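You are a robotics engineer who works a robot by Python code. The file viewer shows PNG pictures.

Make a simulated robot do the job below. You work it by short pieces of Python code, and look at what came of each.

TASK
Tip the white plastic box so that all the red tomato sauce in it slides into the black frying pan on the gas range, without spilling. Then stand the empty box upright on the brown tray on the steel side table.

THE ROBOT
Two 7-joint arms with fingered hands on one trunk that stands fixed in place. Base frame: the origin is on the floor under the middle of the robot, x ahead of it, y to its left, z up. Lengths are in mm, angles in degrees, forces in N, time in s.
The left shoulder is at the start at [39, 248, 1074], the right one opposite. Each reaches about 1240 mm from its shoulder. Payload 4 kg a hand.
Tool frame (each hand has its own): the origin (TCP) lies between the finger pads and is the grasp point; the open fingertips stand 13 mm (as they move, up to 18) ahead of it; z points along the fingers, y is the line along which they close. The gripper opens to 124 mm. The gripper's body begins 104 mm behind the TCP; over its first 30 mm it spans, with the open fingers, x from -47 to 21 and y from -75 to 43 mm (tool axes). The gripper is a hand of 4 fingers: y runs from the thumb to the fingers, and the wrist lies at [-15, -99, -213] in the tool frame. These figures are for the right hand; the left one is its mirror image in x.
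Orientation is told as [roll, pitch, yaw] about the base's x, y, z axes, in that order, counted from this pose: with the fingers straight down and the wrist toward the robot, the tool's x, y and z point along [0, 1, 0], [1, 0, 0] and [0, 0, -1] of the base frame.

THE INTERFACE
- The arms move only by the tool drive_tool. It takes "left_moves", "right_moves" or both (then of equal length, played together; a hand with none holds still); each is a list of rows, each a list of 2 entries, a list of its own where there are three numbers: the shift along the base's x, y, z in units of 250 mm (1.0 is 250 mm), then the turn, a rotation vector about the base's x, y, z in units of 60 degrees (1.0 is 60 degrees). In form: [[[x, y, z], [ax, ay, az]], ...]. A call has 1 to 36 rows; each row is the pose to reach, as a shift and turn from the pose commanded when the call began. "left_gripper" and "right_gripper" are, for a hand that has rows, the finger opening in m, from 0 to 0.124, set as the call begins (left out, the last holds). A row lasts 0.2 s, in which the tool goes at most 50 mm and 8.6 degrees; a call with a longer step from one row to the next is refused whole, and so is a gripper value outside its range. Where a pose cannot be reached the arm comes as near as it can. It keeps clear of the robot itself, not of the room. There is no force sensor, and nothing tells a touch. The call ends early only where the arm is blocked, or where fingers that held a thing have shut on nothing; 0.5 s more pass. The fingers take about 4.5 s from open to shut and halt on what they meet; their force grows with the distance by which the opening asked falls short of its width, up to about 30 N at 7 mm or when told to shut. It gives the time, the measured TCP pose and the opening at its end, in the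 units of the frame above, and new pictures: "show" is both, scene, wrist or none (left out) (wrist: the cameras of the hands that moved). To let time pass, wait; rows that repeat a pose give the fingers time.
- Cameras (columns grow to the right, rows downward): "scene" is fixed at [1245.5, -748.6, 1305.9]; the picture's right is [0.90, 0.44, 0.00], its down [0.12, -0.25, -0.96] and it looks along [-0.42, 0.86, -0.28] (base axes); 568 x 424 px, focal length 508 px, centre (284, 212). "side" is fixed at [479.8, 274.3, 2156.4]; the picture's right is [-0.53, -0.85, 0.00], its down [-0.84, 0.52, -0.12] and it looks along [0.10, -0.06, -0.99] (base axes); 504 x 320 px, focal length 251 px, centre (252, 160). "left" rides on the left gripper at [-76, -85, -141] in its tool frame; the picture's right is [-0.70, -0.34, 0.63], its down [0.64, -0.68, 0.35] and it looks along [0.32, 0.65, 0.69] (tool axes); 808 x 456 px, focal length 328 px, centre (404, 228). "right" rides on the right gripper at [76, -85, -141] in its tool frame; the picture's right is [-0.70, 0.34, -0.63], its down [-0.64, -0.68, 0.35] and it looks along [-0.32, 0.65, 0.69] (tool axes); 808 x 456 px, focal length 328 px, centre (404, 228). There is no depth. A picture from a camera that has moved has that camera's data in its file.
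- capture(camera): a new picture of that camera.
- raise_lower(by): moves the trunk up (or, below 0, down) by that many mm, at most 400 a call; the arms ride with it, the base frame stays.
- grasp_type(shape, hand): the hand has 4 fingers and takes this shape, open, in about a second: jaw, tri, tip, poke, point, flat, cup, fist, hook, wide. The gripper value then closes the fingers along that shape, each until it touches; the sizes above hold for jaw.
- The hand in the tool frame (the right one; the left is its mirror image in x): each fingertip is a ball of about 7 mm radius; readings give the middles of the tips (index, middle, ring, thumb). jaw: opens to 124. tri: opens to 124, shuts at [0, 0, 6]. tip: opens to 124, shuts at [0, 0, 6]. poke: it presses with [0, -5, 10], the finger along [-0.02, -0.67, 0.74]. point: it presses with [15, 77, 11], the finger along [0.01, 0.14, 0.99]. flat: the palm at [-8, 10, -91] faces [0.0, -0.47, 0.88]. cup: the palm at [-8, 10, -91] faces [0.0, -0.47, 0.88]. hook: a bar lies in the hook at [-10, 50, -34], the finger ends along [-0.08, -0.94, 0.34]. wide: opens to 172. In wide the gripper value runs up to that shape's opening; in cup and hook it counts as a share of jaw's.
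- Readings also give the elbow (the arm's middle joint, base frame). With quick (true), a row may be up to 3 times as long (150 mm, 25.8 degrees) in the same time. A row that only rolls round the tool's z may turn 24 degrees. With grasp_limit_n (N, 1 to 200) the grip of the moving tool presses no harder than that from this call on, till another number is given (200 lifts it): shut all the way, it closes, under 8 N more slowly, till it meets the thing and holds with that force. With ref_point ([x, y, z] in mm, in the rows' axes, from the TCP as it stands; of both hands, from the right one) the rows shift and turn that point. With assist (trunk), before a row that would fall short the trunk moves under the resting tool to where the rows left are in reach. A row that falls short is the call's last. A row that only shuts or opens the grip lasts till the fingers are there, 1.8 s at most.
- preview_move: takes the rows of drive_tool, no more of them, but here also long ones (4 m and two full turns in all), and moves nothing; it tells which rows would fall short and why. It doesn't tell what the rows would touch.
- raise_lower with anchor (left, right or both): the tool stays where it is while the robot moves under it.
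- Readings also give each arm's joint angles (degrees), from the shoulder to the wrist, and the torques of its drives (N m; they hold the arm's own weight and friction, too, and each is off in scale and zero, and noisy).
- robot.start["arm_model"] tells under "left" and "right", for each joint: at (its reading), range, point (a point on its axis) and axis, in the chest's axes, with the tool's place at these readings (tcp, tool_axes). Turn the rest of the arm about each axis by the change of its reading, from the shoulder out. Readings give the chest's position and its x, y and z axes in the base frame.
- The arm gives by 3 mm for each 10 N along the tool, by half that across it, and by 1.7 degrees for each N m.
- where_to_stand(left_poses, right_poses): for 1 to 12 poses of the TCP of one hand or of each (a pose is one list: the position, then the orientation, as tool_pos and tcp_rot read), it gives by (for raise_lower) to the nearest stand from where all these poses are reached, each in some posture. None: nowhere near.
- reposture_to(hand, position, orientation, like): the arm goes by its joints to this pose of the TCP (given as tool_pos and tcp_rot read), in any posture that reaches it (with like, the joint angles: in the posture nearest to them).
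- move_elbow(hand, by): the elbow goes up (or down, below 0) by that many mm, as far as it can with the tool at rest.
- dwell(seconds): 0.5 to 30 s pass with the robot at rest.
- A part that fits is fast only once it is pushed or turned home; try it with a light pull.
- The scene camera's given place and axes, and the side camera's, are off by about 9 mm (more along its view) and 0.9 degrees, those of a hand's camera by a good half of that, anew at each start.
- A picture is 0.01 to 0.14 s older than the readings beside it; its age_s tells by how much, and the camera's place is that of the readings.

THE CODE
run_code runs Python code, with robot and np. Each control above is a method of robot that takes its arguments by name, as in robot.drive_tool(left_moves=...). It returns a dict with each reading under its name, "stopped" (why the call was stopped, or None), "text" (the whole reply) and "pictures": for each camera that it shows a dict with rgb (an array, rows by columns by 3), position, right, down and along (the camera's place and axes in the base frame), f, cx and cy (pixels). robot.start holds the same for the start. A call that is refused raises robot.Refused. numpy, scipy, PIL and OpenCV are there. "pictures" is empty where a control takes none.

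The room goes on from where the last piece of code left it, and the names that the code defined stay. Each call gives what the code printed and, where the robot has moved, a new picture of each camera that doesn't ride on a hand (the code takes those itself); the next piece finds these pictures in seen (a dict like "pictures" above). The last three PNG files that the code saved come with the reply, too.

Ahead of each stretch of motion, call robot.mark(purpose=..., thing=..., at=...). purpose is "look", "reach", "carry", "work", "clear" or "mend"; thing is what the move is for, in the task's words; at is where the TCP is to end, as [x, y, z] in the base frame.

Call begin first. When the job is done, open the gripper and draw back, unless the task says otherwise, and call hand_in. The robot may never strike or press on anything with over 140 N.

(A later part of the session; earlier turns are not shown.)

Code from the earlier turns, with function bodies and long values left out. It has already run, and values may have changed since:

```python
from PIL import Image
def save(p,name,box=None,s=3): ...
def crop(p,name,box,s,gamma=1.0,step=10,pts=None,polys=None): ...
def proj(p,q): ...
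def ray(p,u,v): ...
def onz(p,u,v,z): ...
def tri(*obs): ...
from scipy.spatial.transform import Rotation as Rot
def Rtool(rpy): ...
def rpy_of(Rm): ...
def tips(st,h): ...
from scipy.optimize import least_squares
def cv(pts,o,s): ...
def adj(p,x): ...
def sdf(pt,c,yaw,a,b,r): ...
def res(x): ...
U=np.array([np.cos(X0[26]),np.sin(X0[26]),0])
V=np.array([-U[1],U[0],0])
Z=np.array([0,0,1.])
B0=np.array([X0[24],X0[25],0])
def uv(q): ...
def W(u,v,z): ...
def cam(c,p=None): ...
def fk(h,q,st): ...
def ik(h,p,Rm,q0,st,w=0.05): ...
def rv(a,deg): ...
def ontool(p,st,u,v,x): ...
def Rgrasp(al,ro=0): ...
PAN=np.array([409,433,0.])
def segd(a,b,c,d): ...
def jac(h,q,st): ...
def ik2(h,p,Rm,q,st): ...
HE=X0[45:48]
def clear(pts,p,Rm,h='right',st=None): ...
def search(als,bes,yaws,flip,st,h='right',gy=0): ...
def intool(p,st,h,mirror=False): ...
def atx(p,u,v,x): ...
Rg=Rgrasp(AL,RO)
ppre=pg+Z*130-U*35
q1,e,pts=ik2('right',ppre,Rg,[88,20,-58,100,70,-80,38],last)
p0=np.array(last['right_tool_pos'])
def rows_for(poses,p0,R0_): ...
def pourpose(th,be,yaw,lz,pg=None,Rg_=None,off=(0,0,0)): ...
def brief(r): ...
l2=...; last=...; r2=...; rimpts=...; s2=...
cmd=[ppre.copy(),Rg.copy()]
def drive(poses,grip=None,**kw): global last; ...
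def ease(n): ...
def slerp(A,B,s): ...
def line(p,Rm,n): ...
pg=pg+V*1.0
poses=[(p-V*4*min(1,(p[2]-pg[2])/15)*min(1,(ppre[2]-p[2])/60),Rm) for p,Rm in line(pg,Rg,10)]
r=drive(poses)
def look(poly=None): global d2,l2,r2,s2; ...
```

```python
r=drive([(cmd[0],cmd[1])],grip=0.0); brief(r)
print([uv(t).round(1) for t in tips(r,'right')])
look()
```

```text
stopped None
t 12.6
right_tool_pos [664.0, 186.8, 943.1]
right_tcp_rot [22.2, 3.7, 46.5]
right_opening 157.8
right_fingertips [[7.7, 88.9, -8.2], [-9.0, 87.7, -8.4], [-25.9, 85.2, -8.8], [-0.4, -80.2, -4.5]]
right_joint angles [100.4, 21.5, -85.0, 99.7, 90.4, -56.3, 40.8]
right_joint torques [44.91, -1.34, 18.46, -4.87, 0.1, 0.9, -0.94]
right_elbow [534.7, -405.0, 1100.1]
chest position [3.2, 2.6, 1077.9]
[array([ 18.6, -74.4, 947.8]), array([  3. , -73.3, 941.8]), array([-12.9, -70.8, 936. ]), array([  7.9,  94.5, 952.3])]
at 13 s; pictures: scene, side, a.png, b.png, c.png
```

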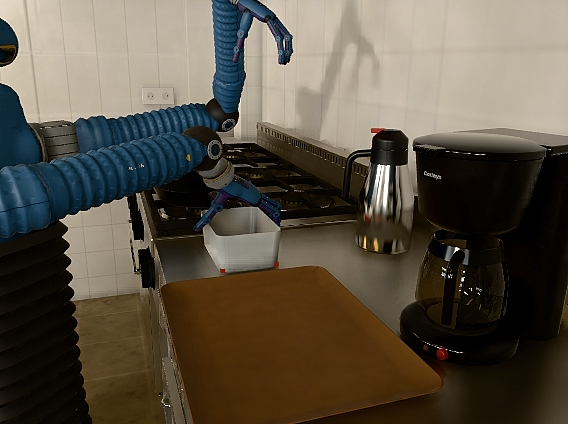

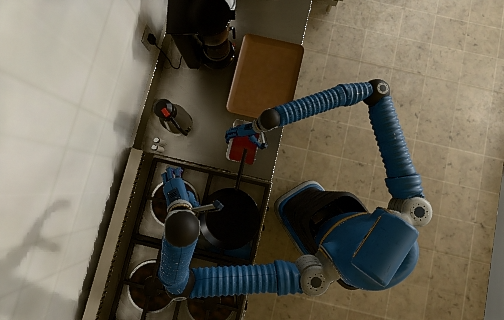

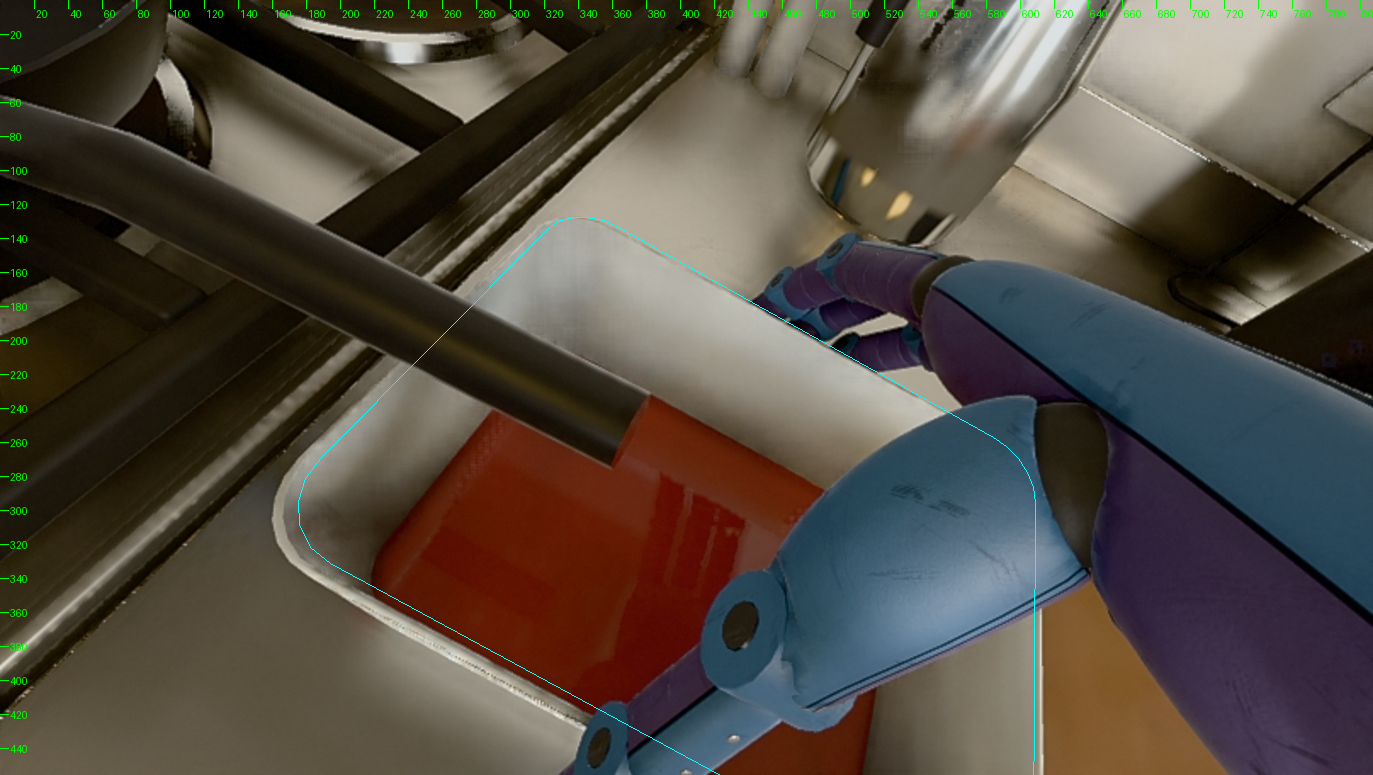

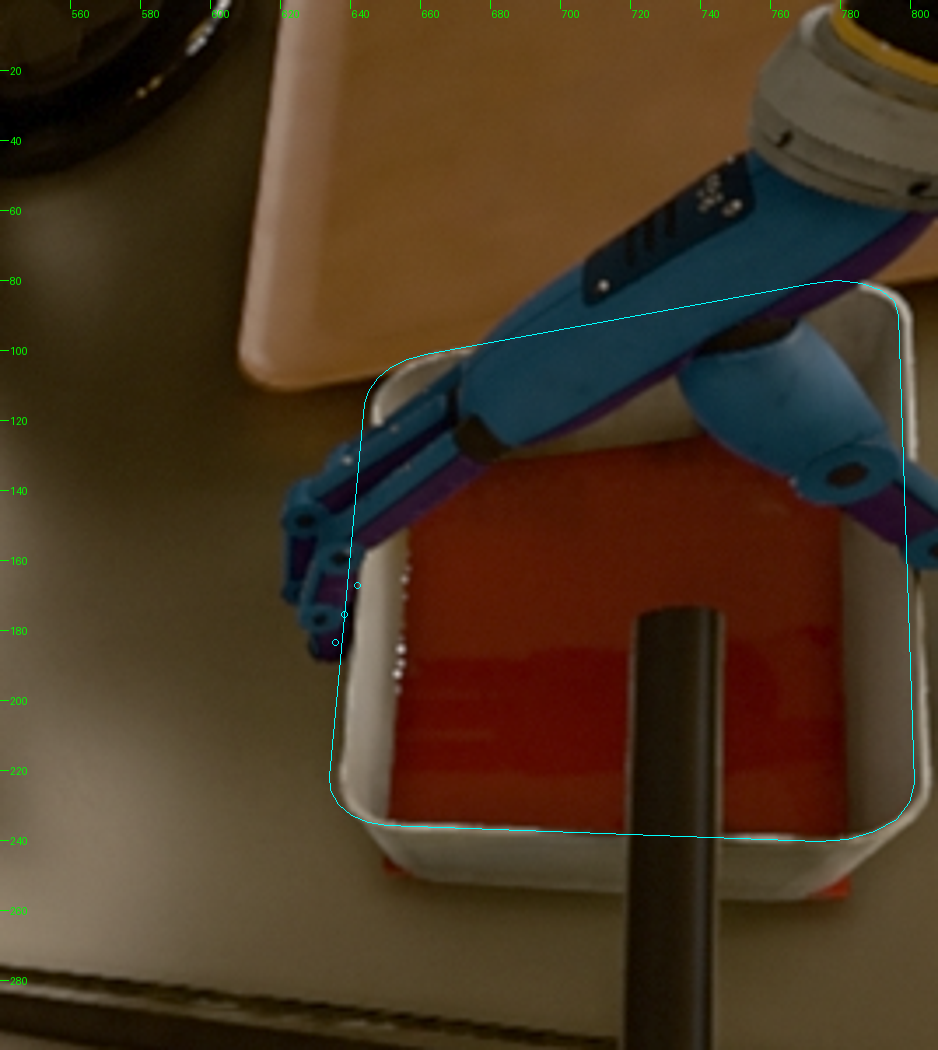

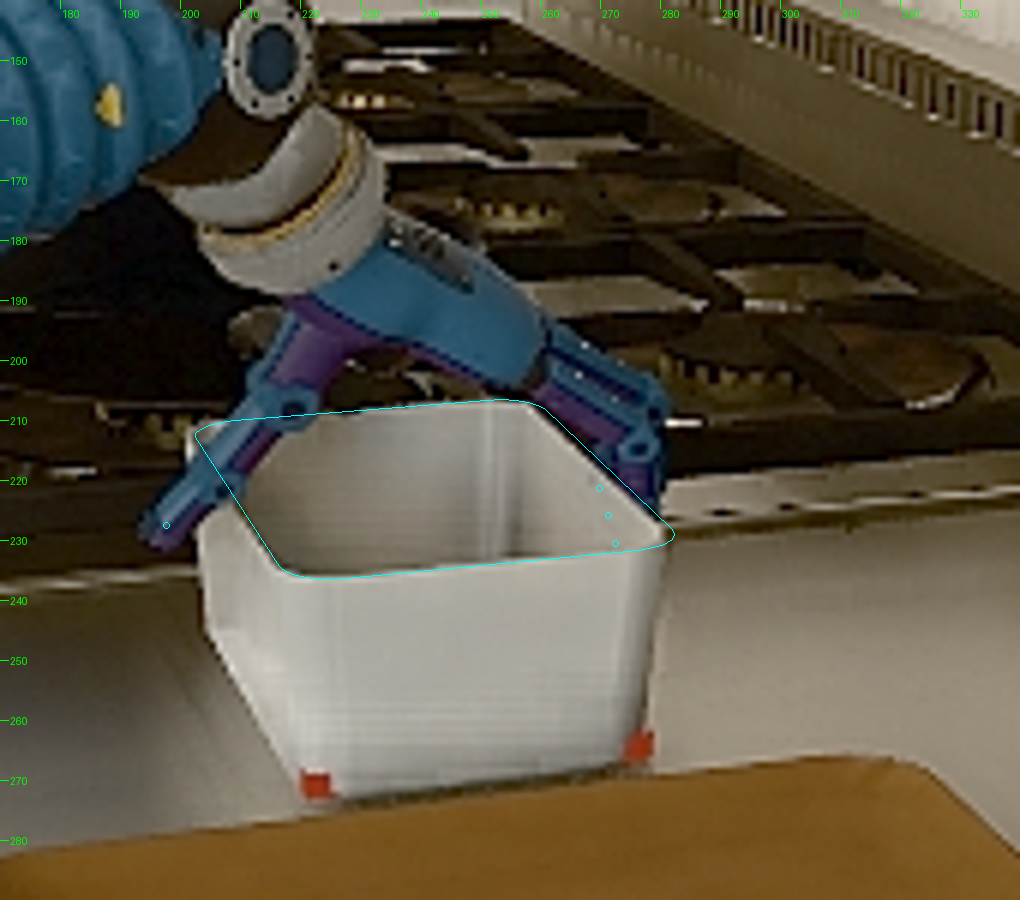

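```python
def onv(p,u,v,vv):
    o,d=ray(p,u,v); t=(vv-(o-B0)@V)/(d@V); return uv(o+d*t).round(1)
print('handle axis',[onv(r2,a/1.7,b/1.7,20) for a,b in [(630,431),(440,331),(200,207)]])
rgrip=r2; lgrip=l2; sgrip=s2; grip_state=last
robot.mark(purpose='carry',thing='white plastic box',at=pourpose(0,40,15,1090,pg,Rg)[0].round(0).tolist())
n=14
poses=[(pg+Z*6*min(1,(i+1)/3)+(-V*84-U*22)*s,Rg) for i,s in enumerate(np.r_[0,0,ease(n-2)])]
r=drive(poses); brief(r)
# box in the tool frame as gripped
Rb0=Rtool(grip_state['right_tcp_rot']); pb0=np.array(grip_state['right_tool_pos'])
def held(q,st=None):
    st=st or last
    return (np.asarray(q)+V*3.5-pb0)@Rb0@Rtool(st['right_tcp_rot']).T+st['right_tool_pos']
look(held(rimpts()))
```

```text
handle axis [array([ 37.5,  20. , 991. ]), array([ 88.8,  20. , 988.9]), array([155. ,  20. , 985.1])]
stopped None
t 15.9
right_tool_pos [737.1, 231.8, 951.3]
right_tcp_rot [22.1, 3.4, 46.4]
right_opening 142.1
right_fingertips [[8.2, 79.0, -2.2], [-8.6, 80.8, -2.2], [-25.7, 80.0, -6.4], [0.1, -70.3, -1.2]]
right_joint angles [100.6, 14.2, -84.6, 85.2, 94.5, -56.8, 32.3]
right_joint torques [44.53, -1.12, 14.92, -4.98, -0.17, 0.5, -0.82]
right_elbow [549.7, -338.5, 1100.2]
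chest position [3.2, 3.0, 1077.4]
at 16 s; pictures: scene, side, a.png, b.png, c.png
```

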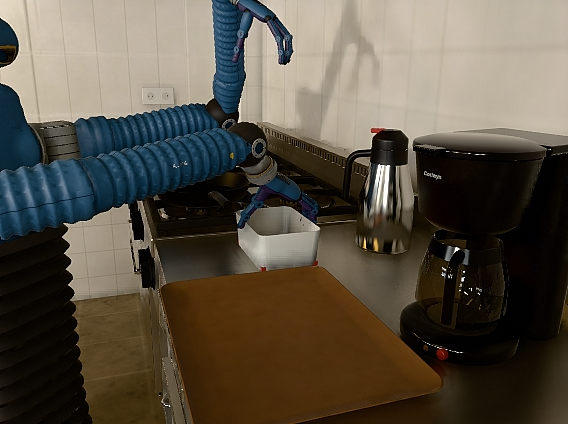

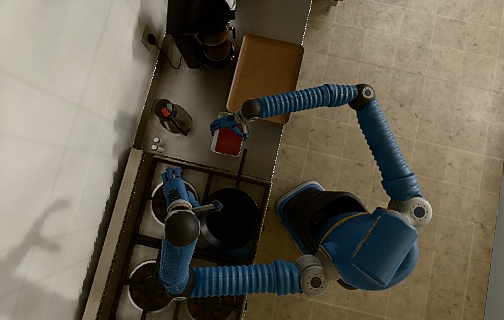

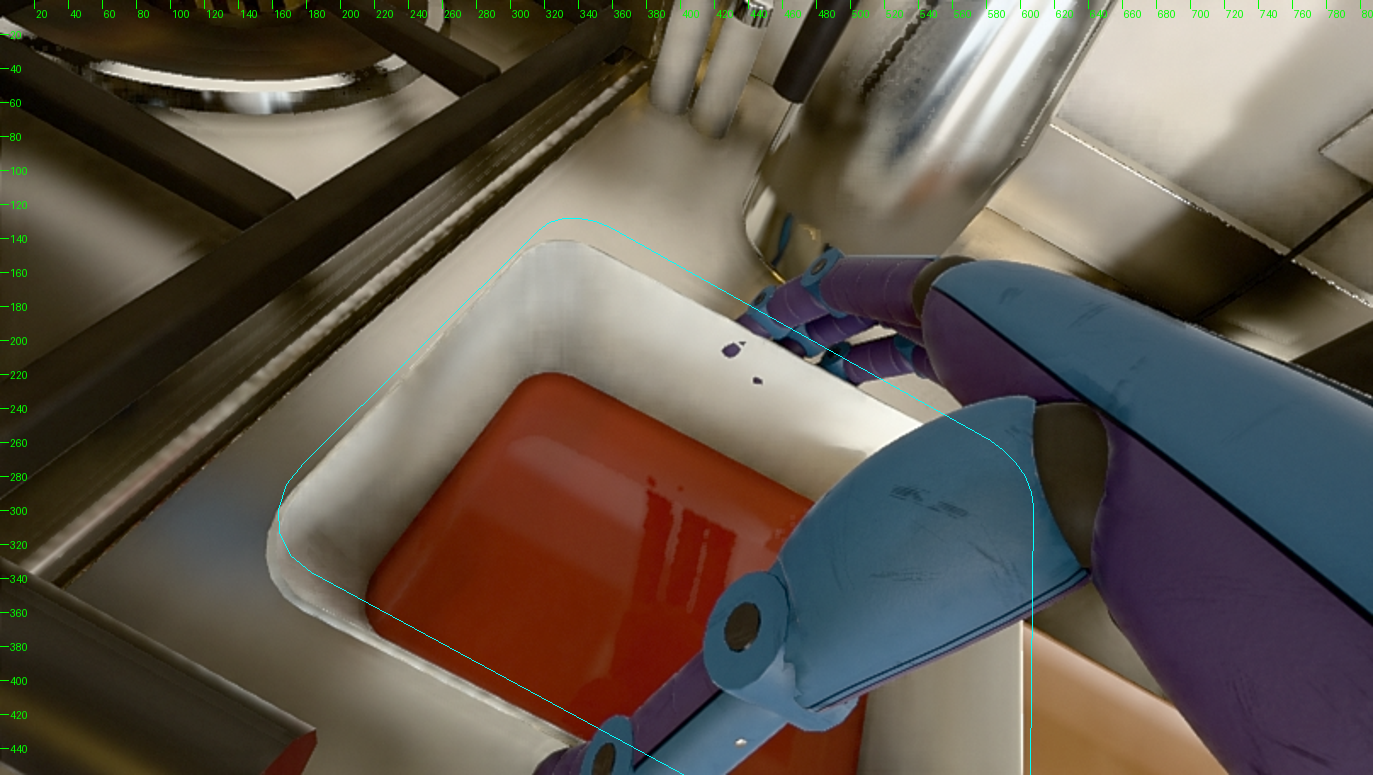

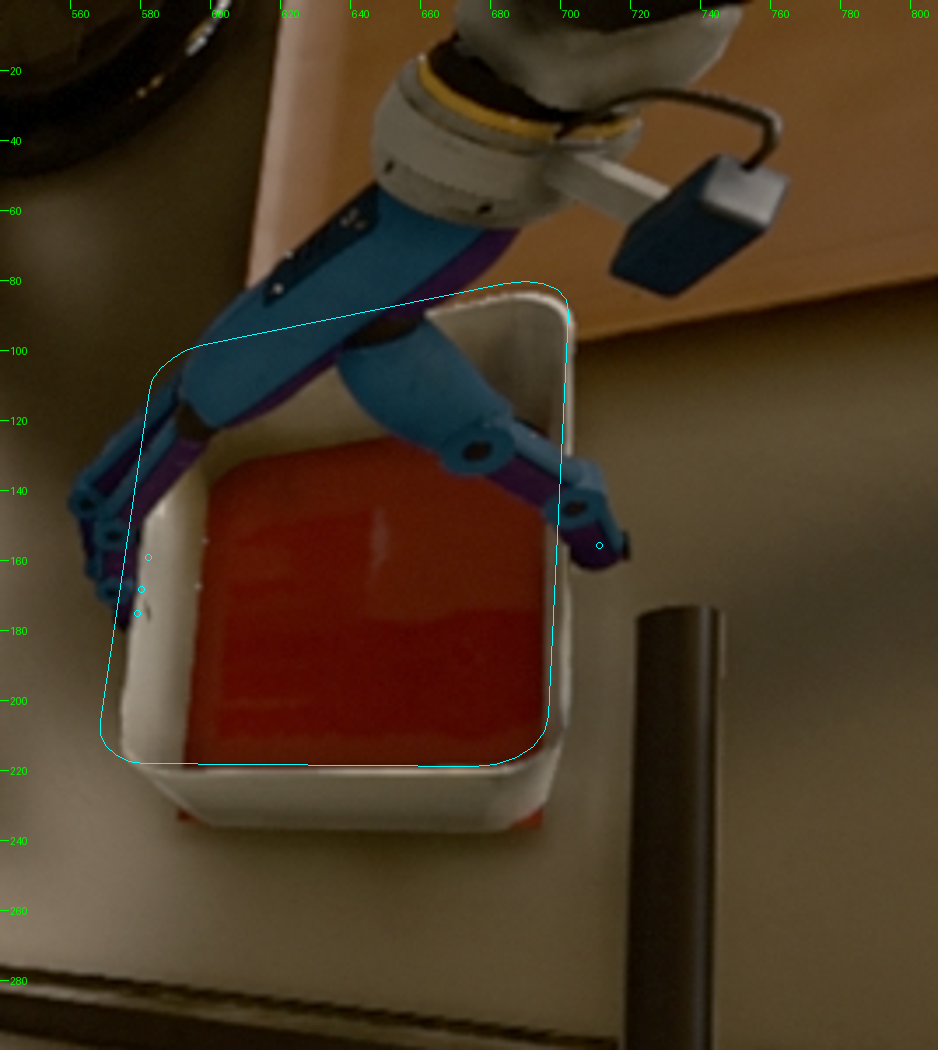

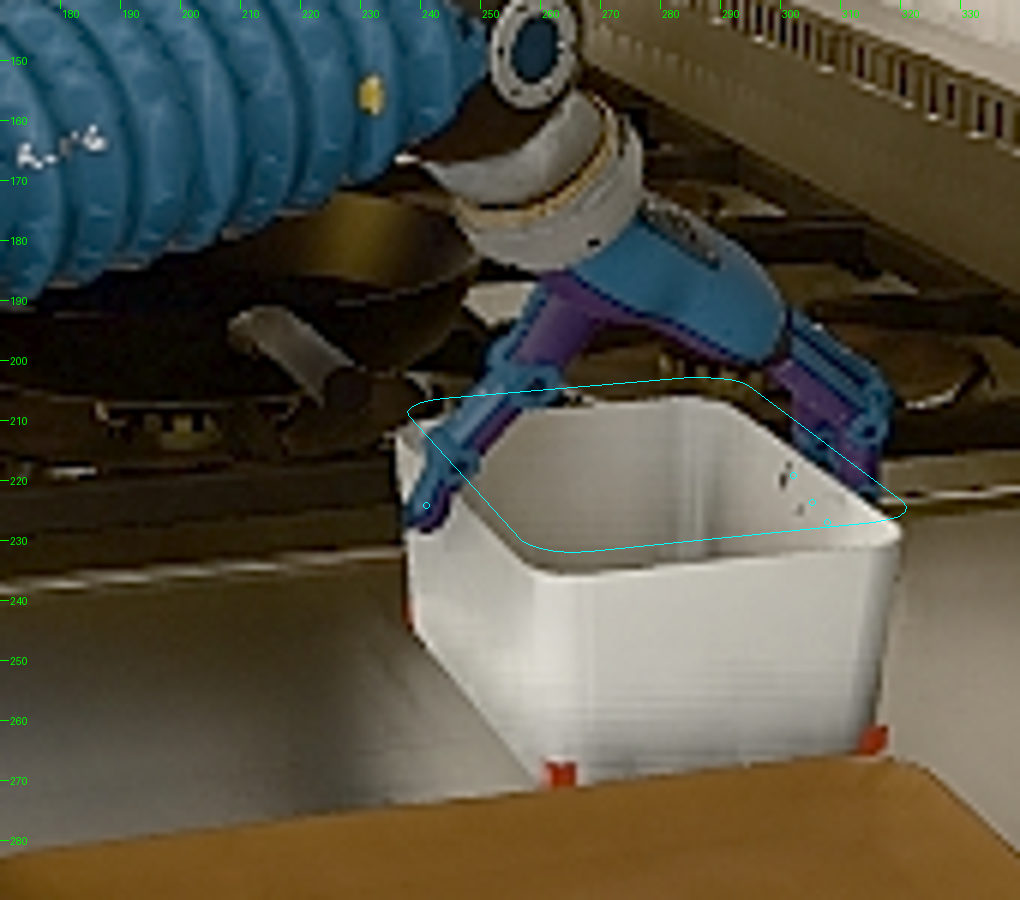

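```python
def rimlocal(a=99.9,b=70.3,rr=18.7,n=12):
    o=[]
    for k,(su,sv) in enumerate([(1,1),(-1,1),(-1,-1),(1,-1)]):
        for t in np.radians(np.linspace(0,90,n)+90*k): o.append([su*(a-rr)+rr*np.cos(t),sv*(b-rr)+rr*np.sin(t),0])
    return np.array(o+[o[0]])
RL=rimlocal(); RB=np.array([U,V,Z]).T
def projs(p,Q):
    d=Q-p['position']; z=d@p['along']; return np.c_[p['cx']+p['f']*(d@p['right'])/z,p['cy']+p['f']*(d@p['down'])/z]
def pdist(pl,pts):
    a=pl[:-1];b=pl[1:];ab=b-a;o=[]
    for q in pts:
        t=np.clip(((q-a)*ab).sum(1)/(ab*ab).sum(1),0,1); c=a+ab*t[:,None]; dd=np.linalg.norm(q-c,axis=1); i=dd.argmin()
        o.append(dd[i]*np.sign(ab[i,0]*(q-c[i])[1]-ab[i,1]*(q-c[i])[0]))
    return o
def fitbox(obs,c0,R0_):
    def f(x):
        Q=c0+x[:3]+RL@(R0_@Rot.from_rotvec(x[3:],degrees=True).as_matrix()).T
        return np.r_[sum([pdist(projs(p,Q),pts) for p,pts in obs],[]),x/50]
    s=least_squares(f,np.zeros(6),loss='soft_l1',diff_step=None); 
    return c0+s.x[:3],R0_@Rot.from_rotvec(s.x[3:],degrees=True).as_matrix(),np.sqrt(np.mean(s.fun**2))
obs=[(r2,cv([(555,240),(600,248),(700,303),(900,408),(520,252),(400,378),(290,500),(267,548),(285,597),(400,665),(540,741),(1024,650),(1024,750)],(0,0),1.7)),
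(l2,cv([(520,291),(460,304),(560,303),(575,350),(574,440),(571,700),(550,757),(400,775),(200,772),(135,752),(121,715),(127,640)],(540,0),3.5)),
(s2,cv([(396,432),(415,418),(690,395),(730,404),(810,460),(901,530),(870,546),(700,565),(560,577),(528,566)],(170,140),6))]
c,Rb,e=fitbox(obs,W(-22,-80,963),RB); print(uv(c),Rot.from_matrix(RB.T@Rb).as_rotvec(degrees=True),e)
print('cmd',uv(cmd[0]),'is',uv(last['right_tool_pos']))
r=robot.capture(camera='right'); print(r['text'])
```

```text
[-20.05 -75.23 966.05] [-0.44  0.33  1.49] 1.4785737460475534
cmd [ -7.21 -68.59 947.82] is [ -7.67 -68.71 951.3 ]
taken
at 16 s; pictures: none, as the robot has not moved
```

```python
Rt_=Rtool(last['right_tcp_rot']); boxT=(Rt_.T@(c-last['right_tool_pos']),Rt_.T@Rb)
def boxnow(st=None):
    st=st or last; Rm=Rtool(st['right_tcp_rot']); return st['right_tool_pos']+Rm@boxT[0],Rm@boxT[1]
def rimnow(): c,Rb=boxnow(); return c+RL@Rb.T
rprev=r2
r=drive(line(cmd[0]+Z*18,Rg,5)); brief(r); print(cmd[0])
look(rimnow())
```

```text
stopped None
t 17.2
right_tool_pos [737.7, 232.2, 966.2]
right_tcp_rot [22.3, 3.8, 46.4]
right_opening 142.0
right_fingertips [[6.6, 79.5, -1.1], [-8.6, 80.8, -2.2], [-27.1, 79.5, -5.1], [0.1, -70.3, -1.2]]
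right_joint angles [101.2, 14.0, -83.7, 84.9, 95.2, -58.1, 32.2]
right_joint torques [48.54, 0.42, 20.64, -5.57, 0.24, 1.36, -0.78]
right_elbow [550.8, -338.1, 1109.4]
chest position [5.0, 3.5, 1078.6]
[736.68 232.04 965.82]
at 17 s; pictures: scene, side, a.png, b.png, c.png
```

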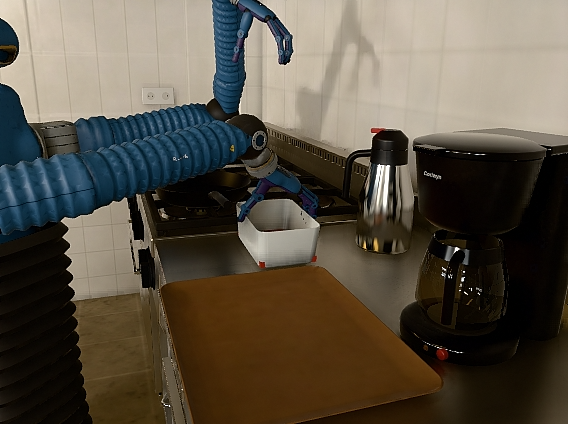

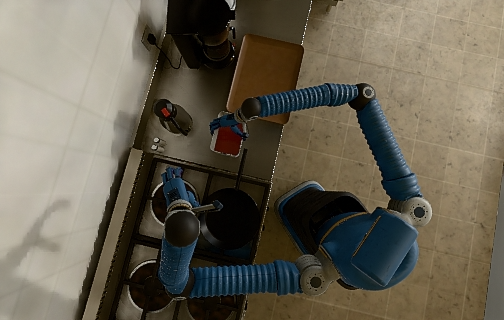

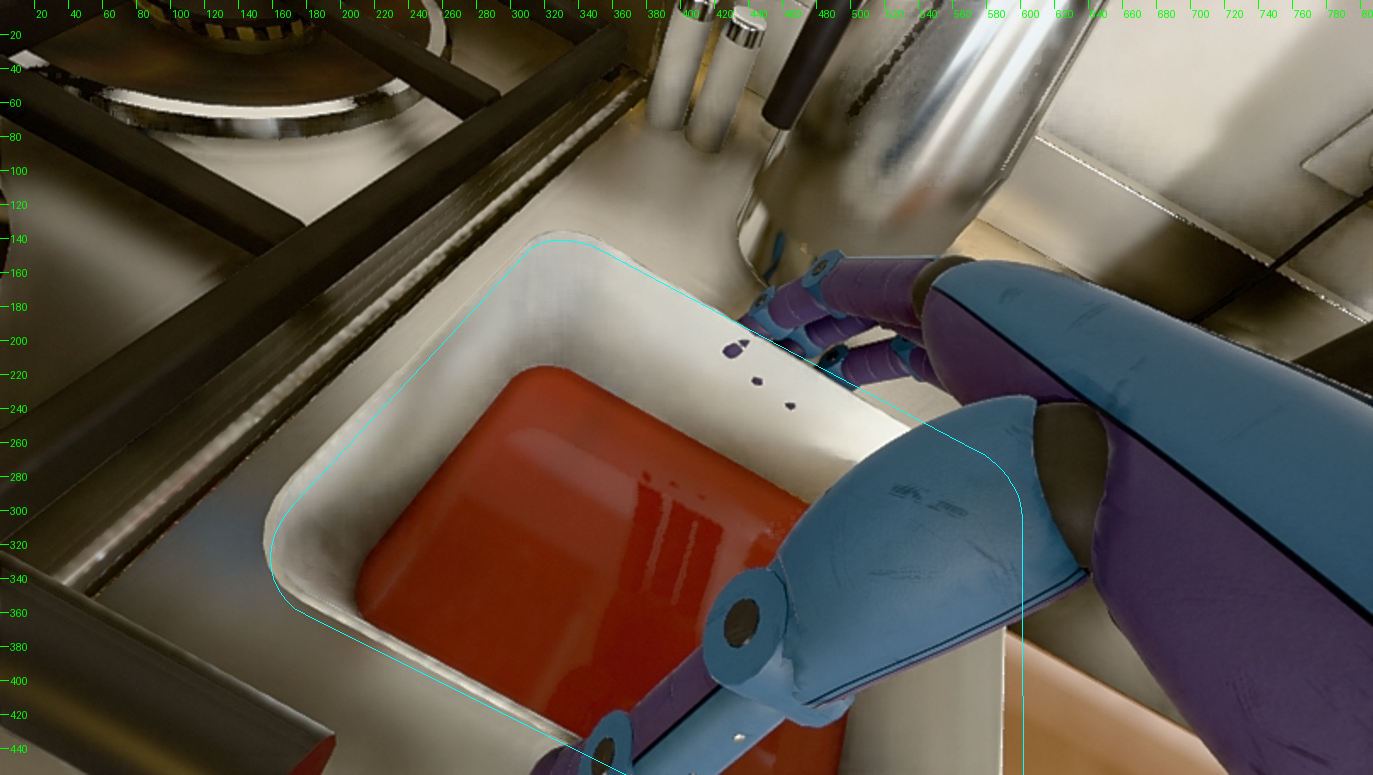

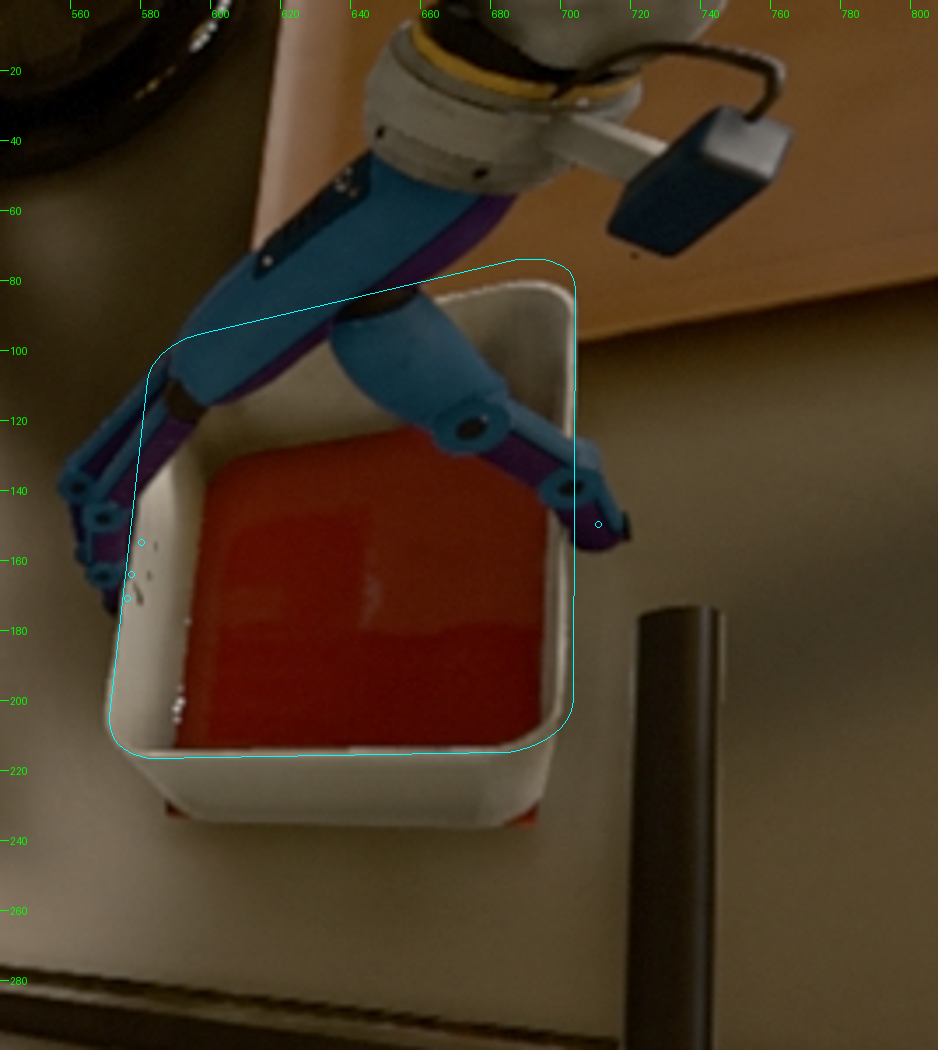

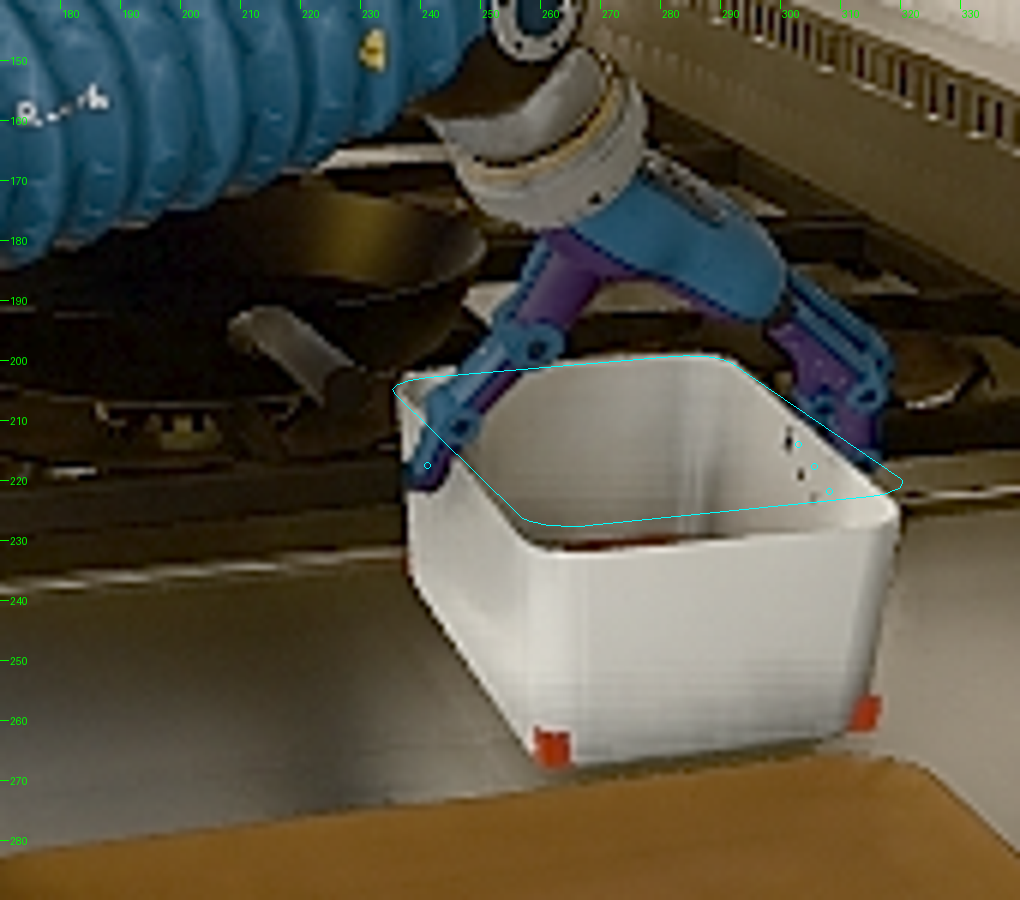

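```python
import cv2
ra=r2
r=robot.dwell(seconds=1.0); last=r; brief(r)
rb=cam('right')
def diffim(a,b,name):
    A=np.asarray(a['rgb']).mean(2);B=np.asarray(b['rgb']).mean(2)
    Image.fromarray(np.dstack([A,B,B]).astype(np.uint8)).resize((1616,912),Image.BICUBIC).save(name)
diffim(ra,rb,'a.png')
```

```text
stopped None
t 18.2
right_tool_pos [737.5, 232.2, 965.9]
right_tcp_rot [22.3, 3.8, 46.4]
right_opening 142.3
right_fingertips [[7.2, 80.5, -2.8], [-8.6, 80.8, -2.2], [-25.8, 79.3, -4.7], [0.1, -70.3, -1.2]]
right_joint angles [101.2, 14.0, -83.7, 84.9, 95.2, -58.1, 32.3]
right_joint torques [48.1, 0.21, 20.72, -5.56, 0.27, 1.41, -0.51]
right_elbow [548.2, -339.9, 1107.9]
chest position [5.0, 3.5, 1078.6]
at 18 s; pictures: scene, side, a.png
```

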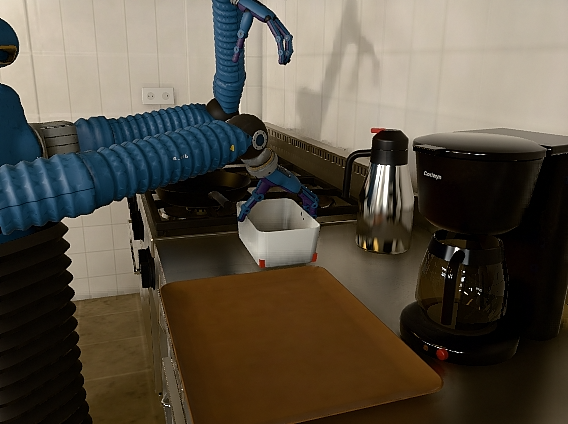

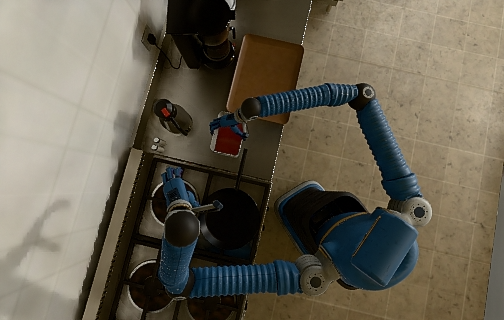

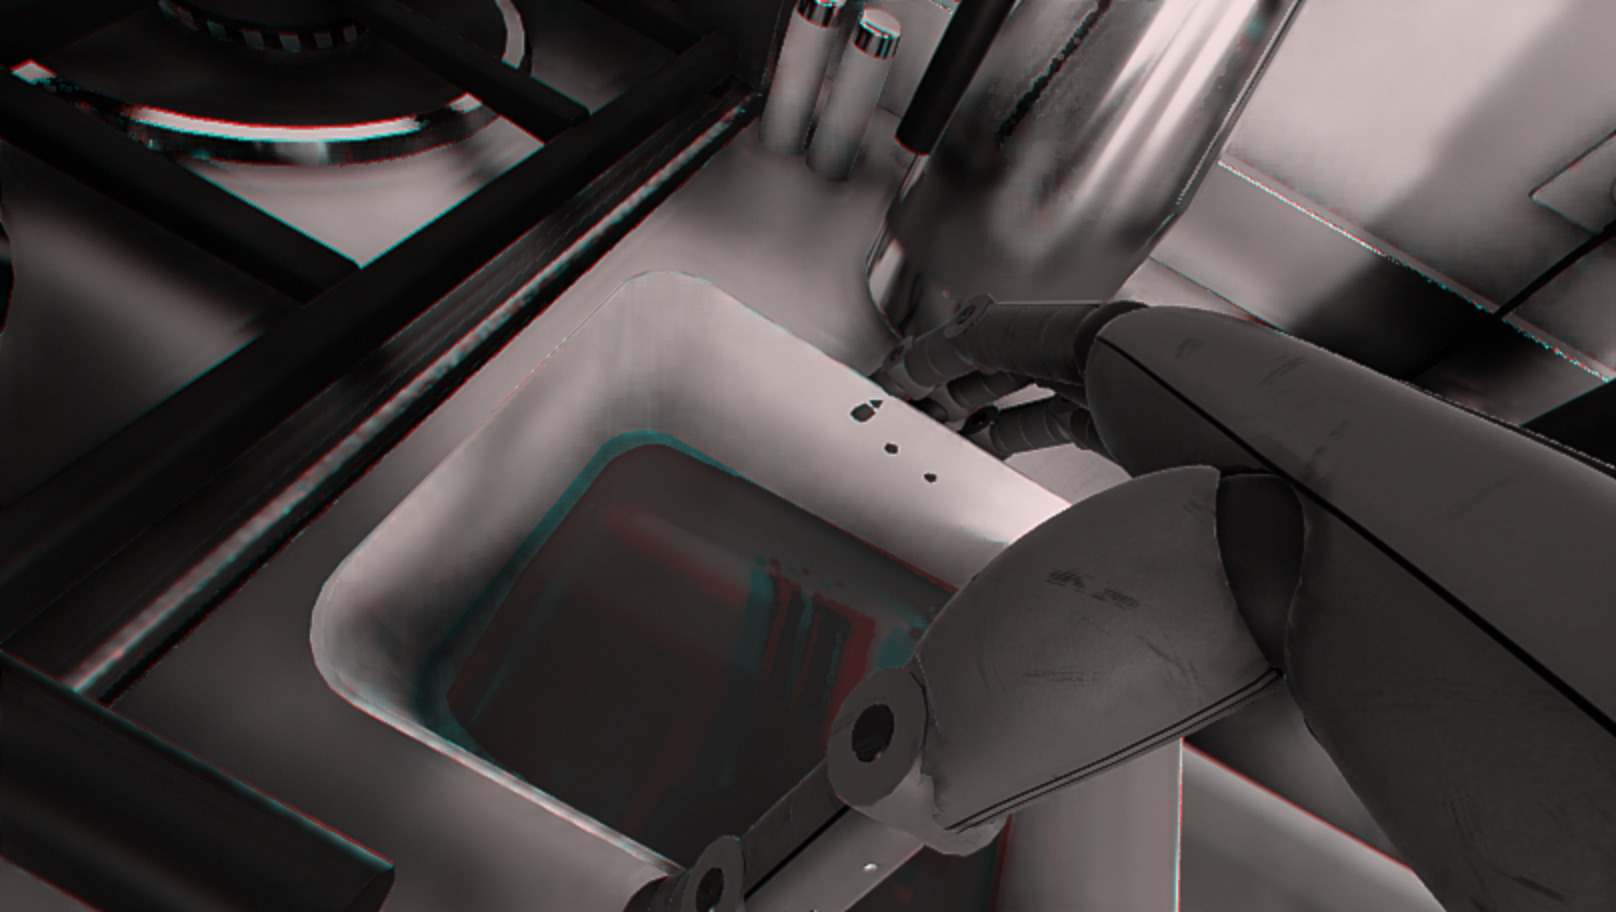

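```python
obs=[(r2,cv([(555,231),(600,238),(700,297),(900,420),(525,240),(400,360),(290,470),(263,530),(285,580),(400,647),(540,723),(1004,650),(1002,750)],(0,0),1.7)),
(l2,cv([(525,280),(460,291),(560,288),(577,330),(576,440),(569,680),(545,735),(400,753),(200,755),(125,740),(105,700),(110,640)],(540,0),3.5)),
(s2,cv([(396,385),(415,371),(690,353),(730,362),(810,425),(900,512),(870,530),(700,548),(560,558),(525,546)],(170,140),6))]
c,Rb,e=fitbox(obs,W(-22,-80,978),RB); print(uv(c),Rot.from_matrix(RB.T@Rb).as_rotvec(degrees=True),e)
Rt_=Rtool(last['right_tcp_rot']); boxT=(Rt_.T@(c-last['right_tool_pos']),Rt_.T@Rb); print(boxT[0])
def tool_for(c,Rb): Rm=Rb@boxT[1].T; return c-Rm@boxT[0],Rm
LIP=np.array([94.4,64.8,0])
BE,YAW=43,12
dloc=np.array([np.cos(np.radians(BE)),np.sin(np.radians(BE)),0]); Dp=rv(Z,YAW)@RB@dloc
from scipy.interpolate import PchipInterpolator as PC
LZ=PC([0,20,45,70,90,105,120,135],[1095,1072,1040,1012,1003,1008,1035,1065])
def pourbox(th):
    Rb=rv(Z,YAW)@RB@rv(np.cross([0,0,1],dloc),th); lp_=PAN-Dp*22+Z*float(LZ(th)); return lp_-Rb@LIP,Rb
BOXP=np.vstack([RL*[1-.08*s,1-.09*s,1]-[0,0,84*s] for s in (0,.5,1)])
BOXP=np.vstack([BOXP[:-1]+(BOXP[1:]-BOXP[:-1])*s for s in np.linspace(0,1,8)])
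PR=np.array([PAN+[140*np.cos(t),140*np.sin(t),976] for t in np.linspace(0,2*np.pi,120)])
HL=np.array([W(u,20,np.interp(u,[36,155,230],[991,985,968])) for u in np.linspace(36,230,40)])
from scipy.spatial.distance import cdist
def boxclear(c,Rb):
    Q=c+BOXP@Rb.T; return round(cdist(Q,PR).min()),round(cdist(Q,HL).min()-10),round(Q[:,2].min())
c1,Rb1=pourbox(0)
def bez(P_,s):
    P_=[np.array(p,float) for p in P_]
    while len(P_)>1: P_=[a+(b-a)*s for a,b in zip(P_[:-1],P_[1:])]
    return P_[0]
cs,Rs_=cmd[0]+cmd[1]@boxT[0],cmd[1]@boxT[1]
carry=[(bez([cs,cs+Z*125-V*12,cs+Z*130+U*60-V*12,c1],s),slerp(Rs_,Rb1,s*s*(3-2*s))) for s in ease(22)]
q=np.array(last['right_joint angles']); lp,lR,lpts=fk('left',last['left_joint angles'],last)
allp=carry+[pourbox(t) for t in range(10,131,10)]
for i,(c_,R_) in enumerate(allp):
    p,Rm=tool_for(c_,R_); q,e,pts=ik2('right',p,Rm,q,last)
    if i%2 or i>21: print(i,uv(c_).round(0),boxclear(c_,R_),q.round(0),clear(pts,p,Rm)[0].round(0),clear(pts,p,Rm)[1],'cam',(p+Rm@[76,-85,-141]).round(0),round(cdist([p+Rm@[76,-85,-141],p+Rm@[86,-105,-162]],PR).min()))
print(robot.preview_move(right_moves=rows_for([tool_for(*a) for a in allp],*cmd))['text'])
```

```text
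[-18.53 -76.92 980.12] [ 0.77 -3.28  0.1 ] 1.4612492345318215
[ -4.66   6.41 -17.77]
1 [-18. -77. 989.] (149, 17, 899) [101.  13. -84.  84.  96. -59.  31.] 103.0 handle cam [ 673.  191. 1139.] 272
3 [ -17.  -79. 1010.] (150, 25, 921) [103.  13. -83.  83.  97. -60.  31.] 115.0 handle cam [ 674.  193. 1160.] 285
5 [ -11.  -82. 1037.] (147, 24, 948) [104.  12. -82.  81.  98. -61.  30.] 131.0 handle cam [ 672.  198. 1187.] 300
7 [   1.  -84. 1063.] (137, 26, 975) [105.  11. -81.  80. 100. -63.  29.] 146.0 handle cam [ 665.  207. 1213.] 311
9 [  25.  -85. 1083.] (120, 27, 996) [107.   9. -80.  80. 101. -64.  28.] 150.0 thermos cam [ 649.  222. 1232.] 313
11 [  61.  -86. 1095.] (92, 32, 1009) [108.   7. -80.  80. 101. -64.  29.] 137.0 Oh cam [ 625.  245. 1244.] 305
13 [ 109.  -85. 1100.] (57, 36, 1015) [109.   4. -80.  81. 100. -64.  30.] 101.0 Oh cam [ 591.  276. 1248.] 290
15 [ 164.  -83. 1101.] (41, 40, 1016) [109.   1. -80.  82.  99. -63.  34.] 68.0 Oh cam [ 551.  313. 1248.] 276
17 [ 218.  -82. 1098.] (39, 46, 1014) [110.  -2. -80.  83.  98. -63.  37.] 45.0 Oh cam [ 512.  349. 1246.] 270
19 [ 259.  -80. 1096.] (36, 49, 1012) [111.  -5. -80.  84.  96. -62.  41.] 22.0 Oh cam [ 482.  377. 1244.] 272
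21 [ 275.  -80. 1095.] (35, 51, 1011) [111.  -6. -80.  84.  96. -62.  42.] 15.0 Oh cam [ 470.  388. 1243.] 274
22 [ 276.  -78. 1103.] (39, 60, 1003) [113.  -5. -81.  88.  86. -60.  45.] 16.0 Oh cam [ 445.  383. 1234.] 270
23 [ 279.  -74. 1111.] (41, 67, 996) [114.  -5. -82.  93.  76. -59.  49.] 23.0 Oh cam [ 419.  379. 1221.] 259
24 [ 284.  -67. 1116.] (42, 73, 991) [115.  -4. -82.  98.  65. -59.  53.] 33.0 Oh cam [ 394.  374. 1202.] 240
25 [ 290.  -58. 1119.] (41, 78, 988) [116.  -4. -83. 103.  53. -61.  58.] 48.0 Oh cam [ 370.  370. 1179.] 213
26 [ 298.  -46. 1121.] (40, 81, 987) [116.  -4. -85. 107.  41. -64.  61.] 69.0 Oh cam [ 348.  366. 1152.] 182
27 [ 307.  -33. 1119.] (39, 84, 987) [116.  -5. -87. 111.  30. -68.  63.] 96.0 Oh cam [ 329.  363. 1121.] 145
28 [ 318.  -19. 1118.] (39, 87, 992) [116.  -6. -89. 115.  19. -73.  64.] 98.0 Oup cam [ 314.  360. 1091.] 110
29 [ 329.   -3. 1117.] (42, 90, 1001) [116.  -8. -92. 118.   9. -79.  64.] 77.0 z cam [ 302.  358. 1062.] 78
30 [ 340.   13. 1116.] (50, 94, 1003) [116. -10. -95. 120.  -1. -84.  62.] 49.0 z cam [ 295.  357. 1034.] 49
31 [ 351.   29. 1117.] (65, 101, 1005) [115. -11. -98. 121. -11. -88.  59.] 25.0 z cam [ 292.  357. 1010.] 29
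32 [ 362.   45. 1121.] (87, 112, 1014) [ 115.  -13. -101.  122.  -20.  -91.   55.] 7.0 z cam [293. 357. 992.] 17
33 [ 372.   60. 1133.] (119, 126, 1035) [ 116.  -14. -103.  122.  -29.  -93.   50.] 3.0 z cam [299. 358. 988.] 14
34 [ 382.   73. 1141.] (140, 137, 1055) [ 116.  -15. -105.  121.  -38.  -93.   46.] -2.0 z cam [310. 360. 983.] 18
every row is in reach
right fingertips at the last pose, as now bent (base frame): [[338.0, 469.0, 1179.0], [338.0, 459.0, 1191.0], [334.0, 446.0, 1202.0], [416.0, 365.0, 1102.0]]
at 18 s; pictures: scene, side
```

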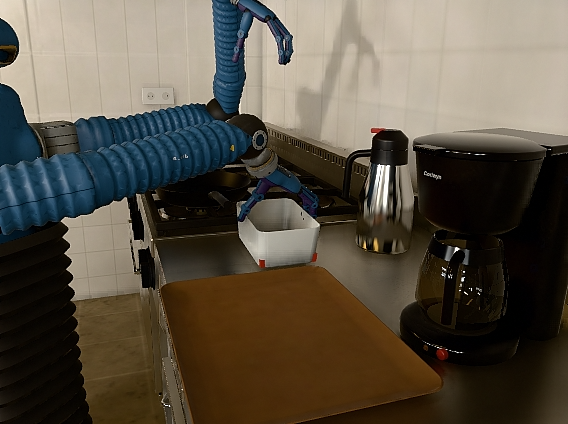

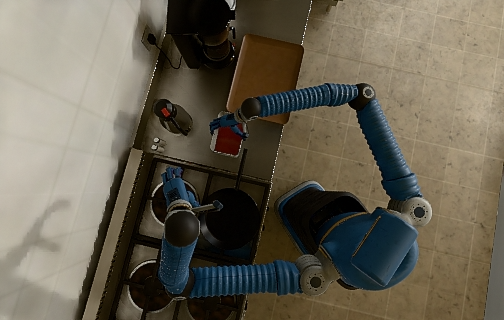

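```python
LZ=PC([0,20,45,70,82,92,100,110,120],[1093,1069,1037,1010,1006,1014,1030,1057,1082])
c1,Rb1=pourbox(0)
carry=[(bez([cs,cs+Z*125-V*12,cs+Z*130+U*60-V*12,c1],s),slerp(Rs_,Rb1,s*s*(3-2*s))) for s in ease(22)]
robot.mark(purpose='carry',thing='white plastic box',at=tool_for(c1,Rb1)[0].round(0).tolist())
r=drive([tool_for(*a) for a in carry]); brief(r)
rc=cam('right')
if not r['stopped'] and r['right_opening']>138:
    robot.mark(purpose='work',thing='red tomato sauce',at=tool_for(*pourbox(100))[0].round(0).tolist())
    r=drive([tool_for(*pourbox(30*s)) for s in ease(14)]); brief(r)
TH=30
def look2():
    global r2,l2,s2,d2
    r2=cam('right'); l2=cam('left'); s2=cam('scene'); d2=cam('side')
    pl=[rimnow()]
    crop(r2,'a.png',(0,0,808,456),1.7,0.7,20,polys=pl)
    crop(l2,'b.png',(408,156,808,456),3,0.7,20,polys=pl)
    crop(s2,'c.png',(110,70,290,230),6,0.6,10,polys=pl)
look2()
```

```text
stopped None
t 23.1
right_tool_pos [532.1, 438.4, 1078.3]
right_tcp_rot [19.2, 3.2, 58.0]
right_opening 142.5
right_fingertips [[8.1, 80.3, -3.3], [-8.6, 80.8, -2.2], [-26.3, 80.0, -4.1], [0.3, -69.8, -0.1]]
right_joint angles [117.5, -5.0, -86.7, 84.8, 103.1, -55.1, 41.4]
right_joint torques [41.21, 6.31, 19.45, -10.45, -0.11, 1.45, -0.87]
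right_elbow [525.3, -166.6, 1247.0]
chest position [5.2, 5.6, 1079.5]
stopped None
t 26.4
right_tool_pos [526.4, 438.0, 1093.5]
right_tcp_rot [-3.8, -16.6, 60.7]
right_opening 142.5
right_fingertips [[8.1, 80.3, -3.3], [-8.6, 80.8, -2.2], [-26.3, 80.0, -4.1], [-0.1, -69.9, -0.5]]
right_joint angles [125.7, -3.2, -91.1, 98.8, 69.9, -49.3, 59.4]
right_joint torques [37.09, 10.14, 18.7, -13.69, -0.81, 1.07, -0.72]
right_elbow [497.8, -183.2, 1315.3]
chest position [4.5, 4.8, 1077.2]
at 27 s; pictures: scene, side, a.png, b.png, c.png
```

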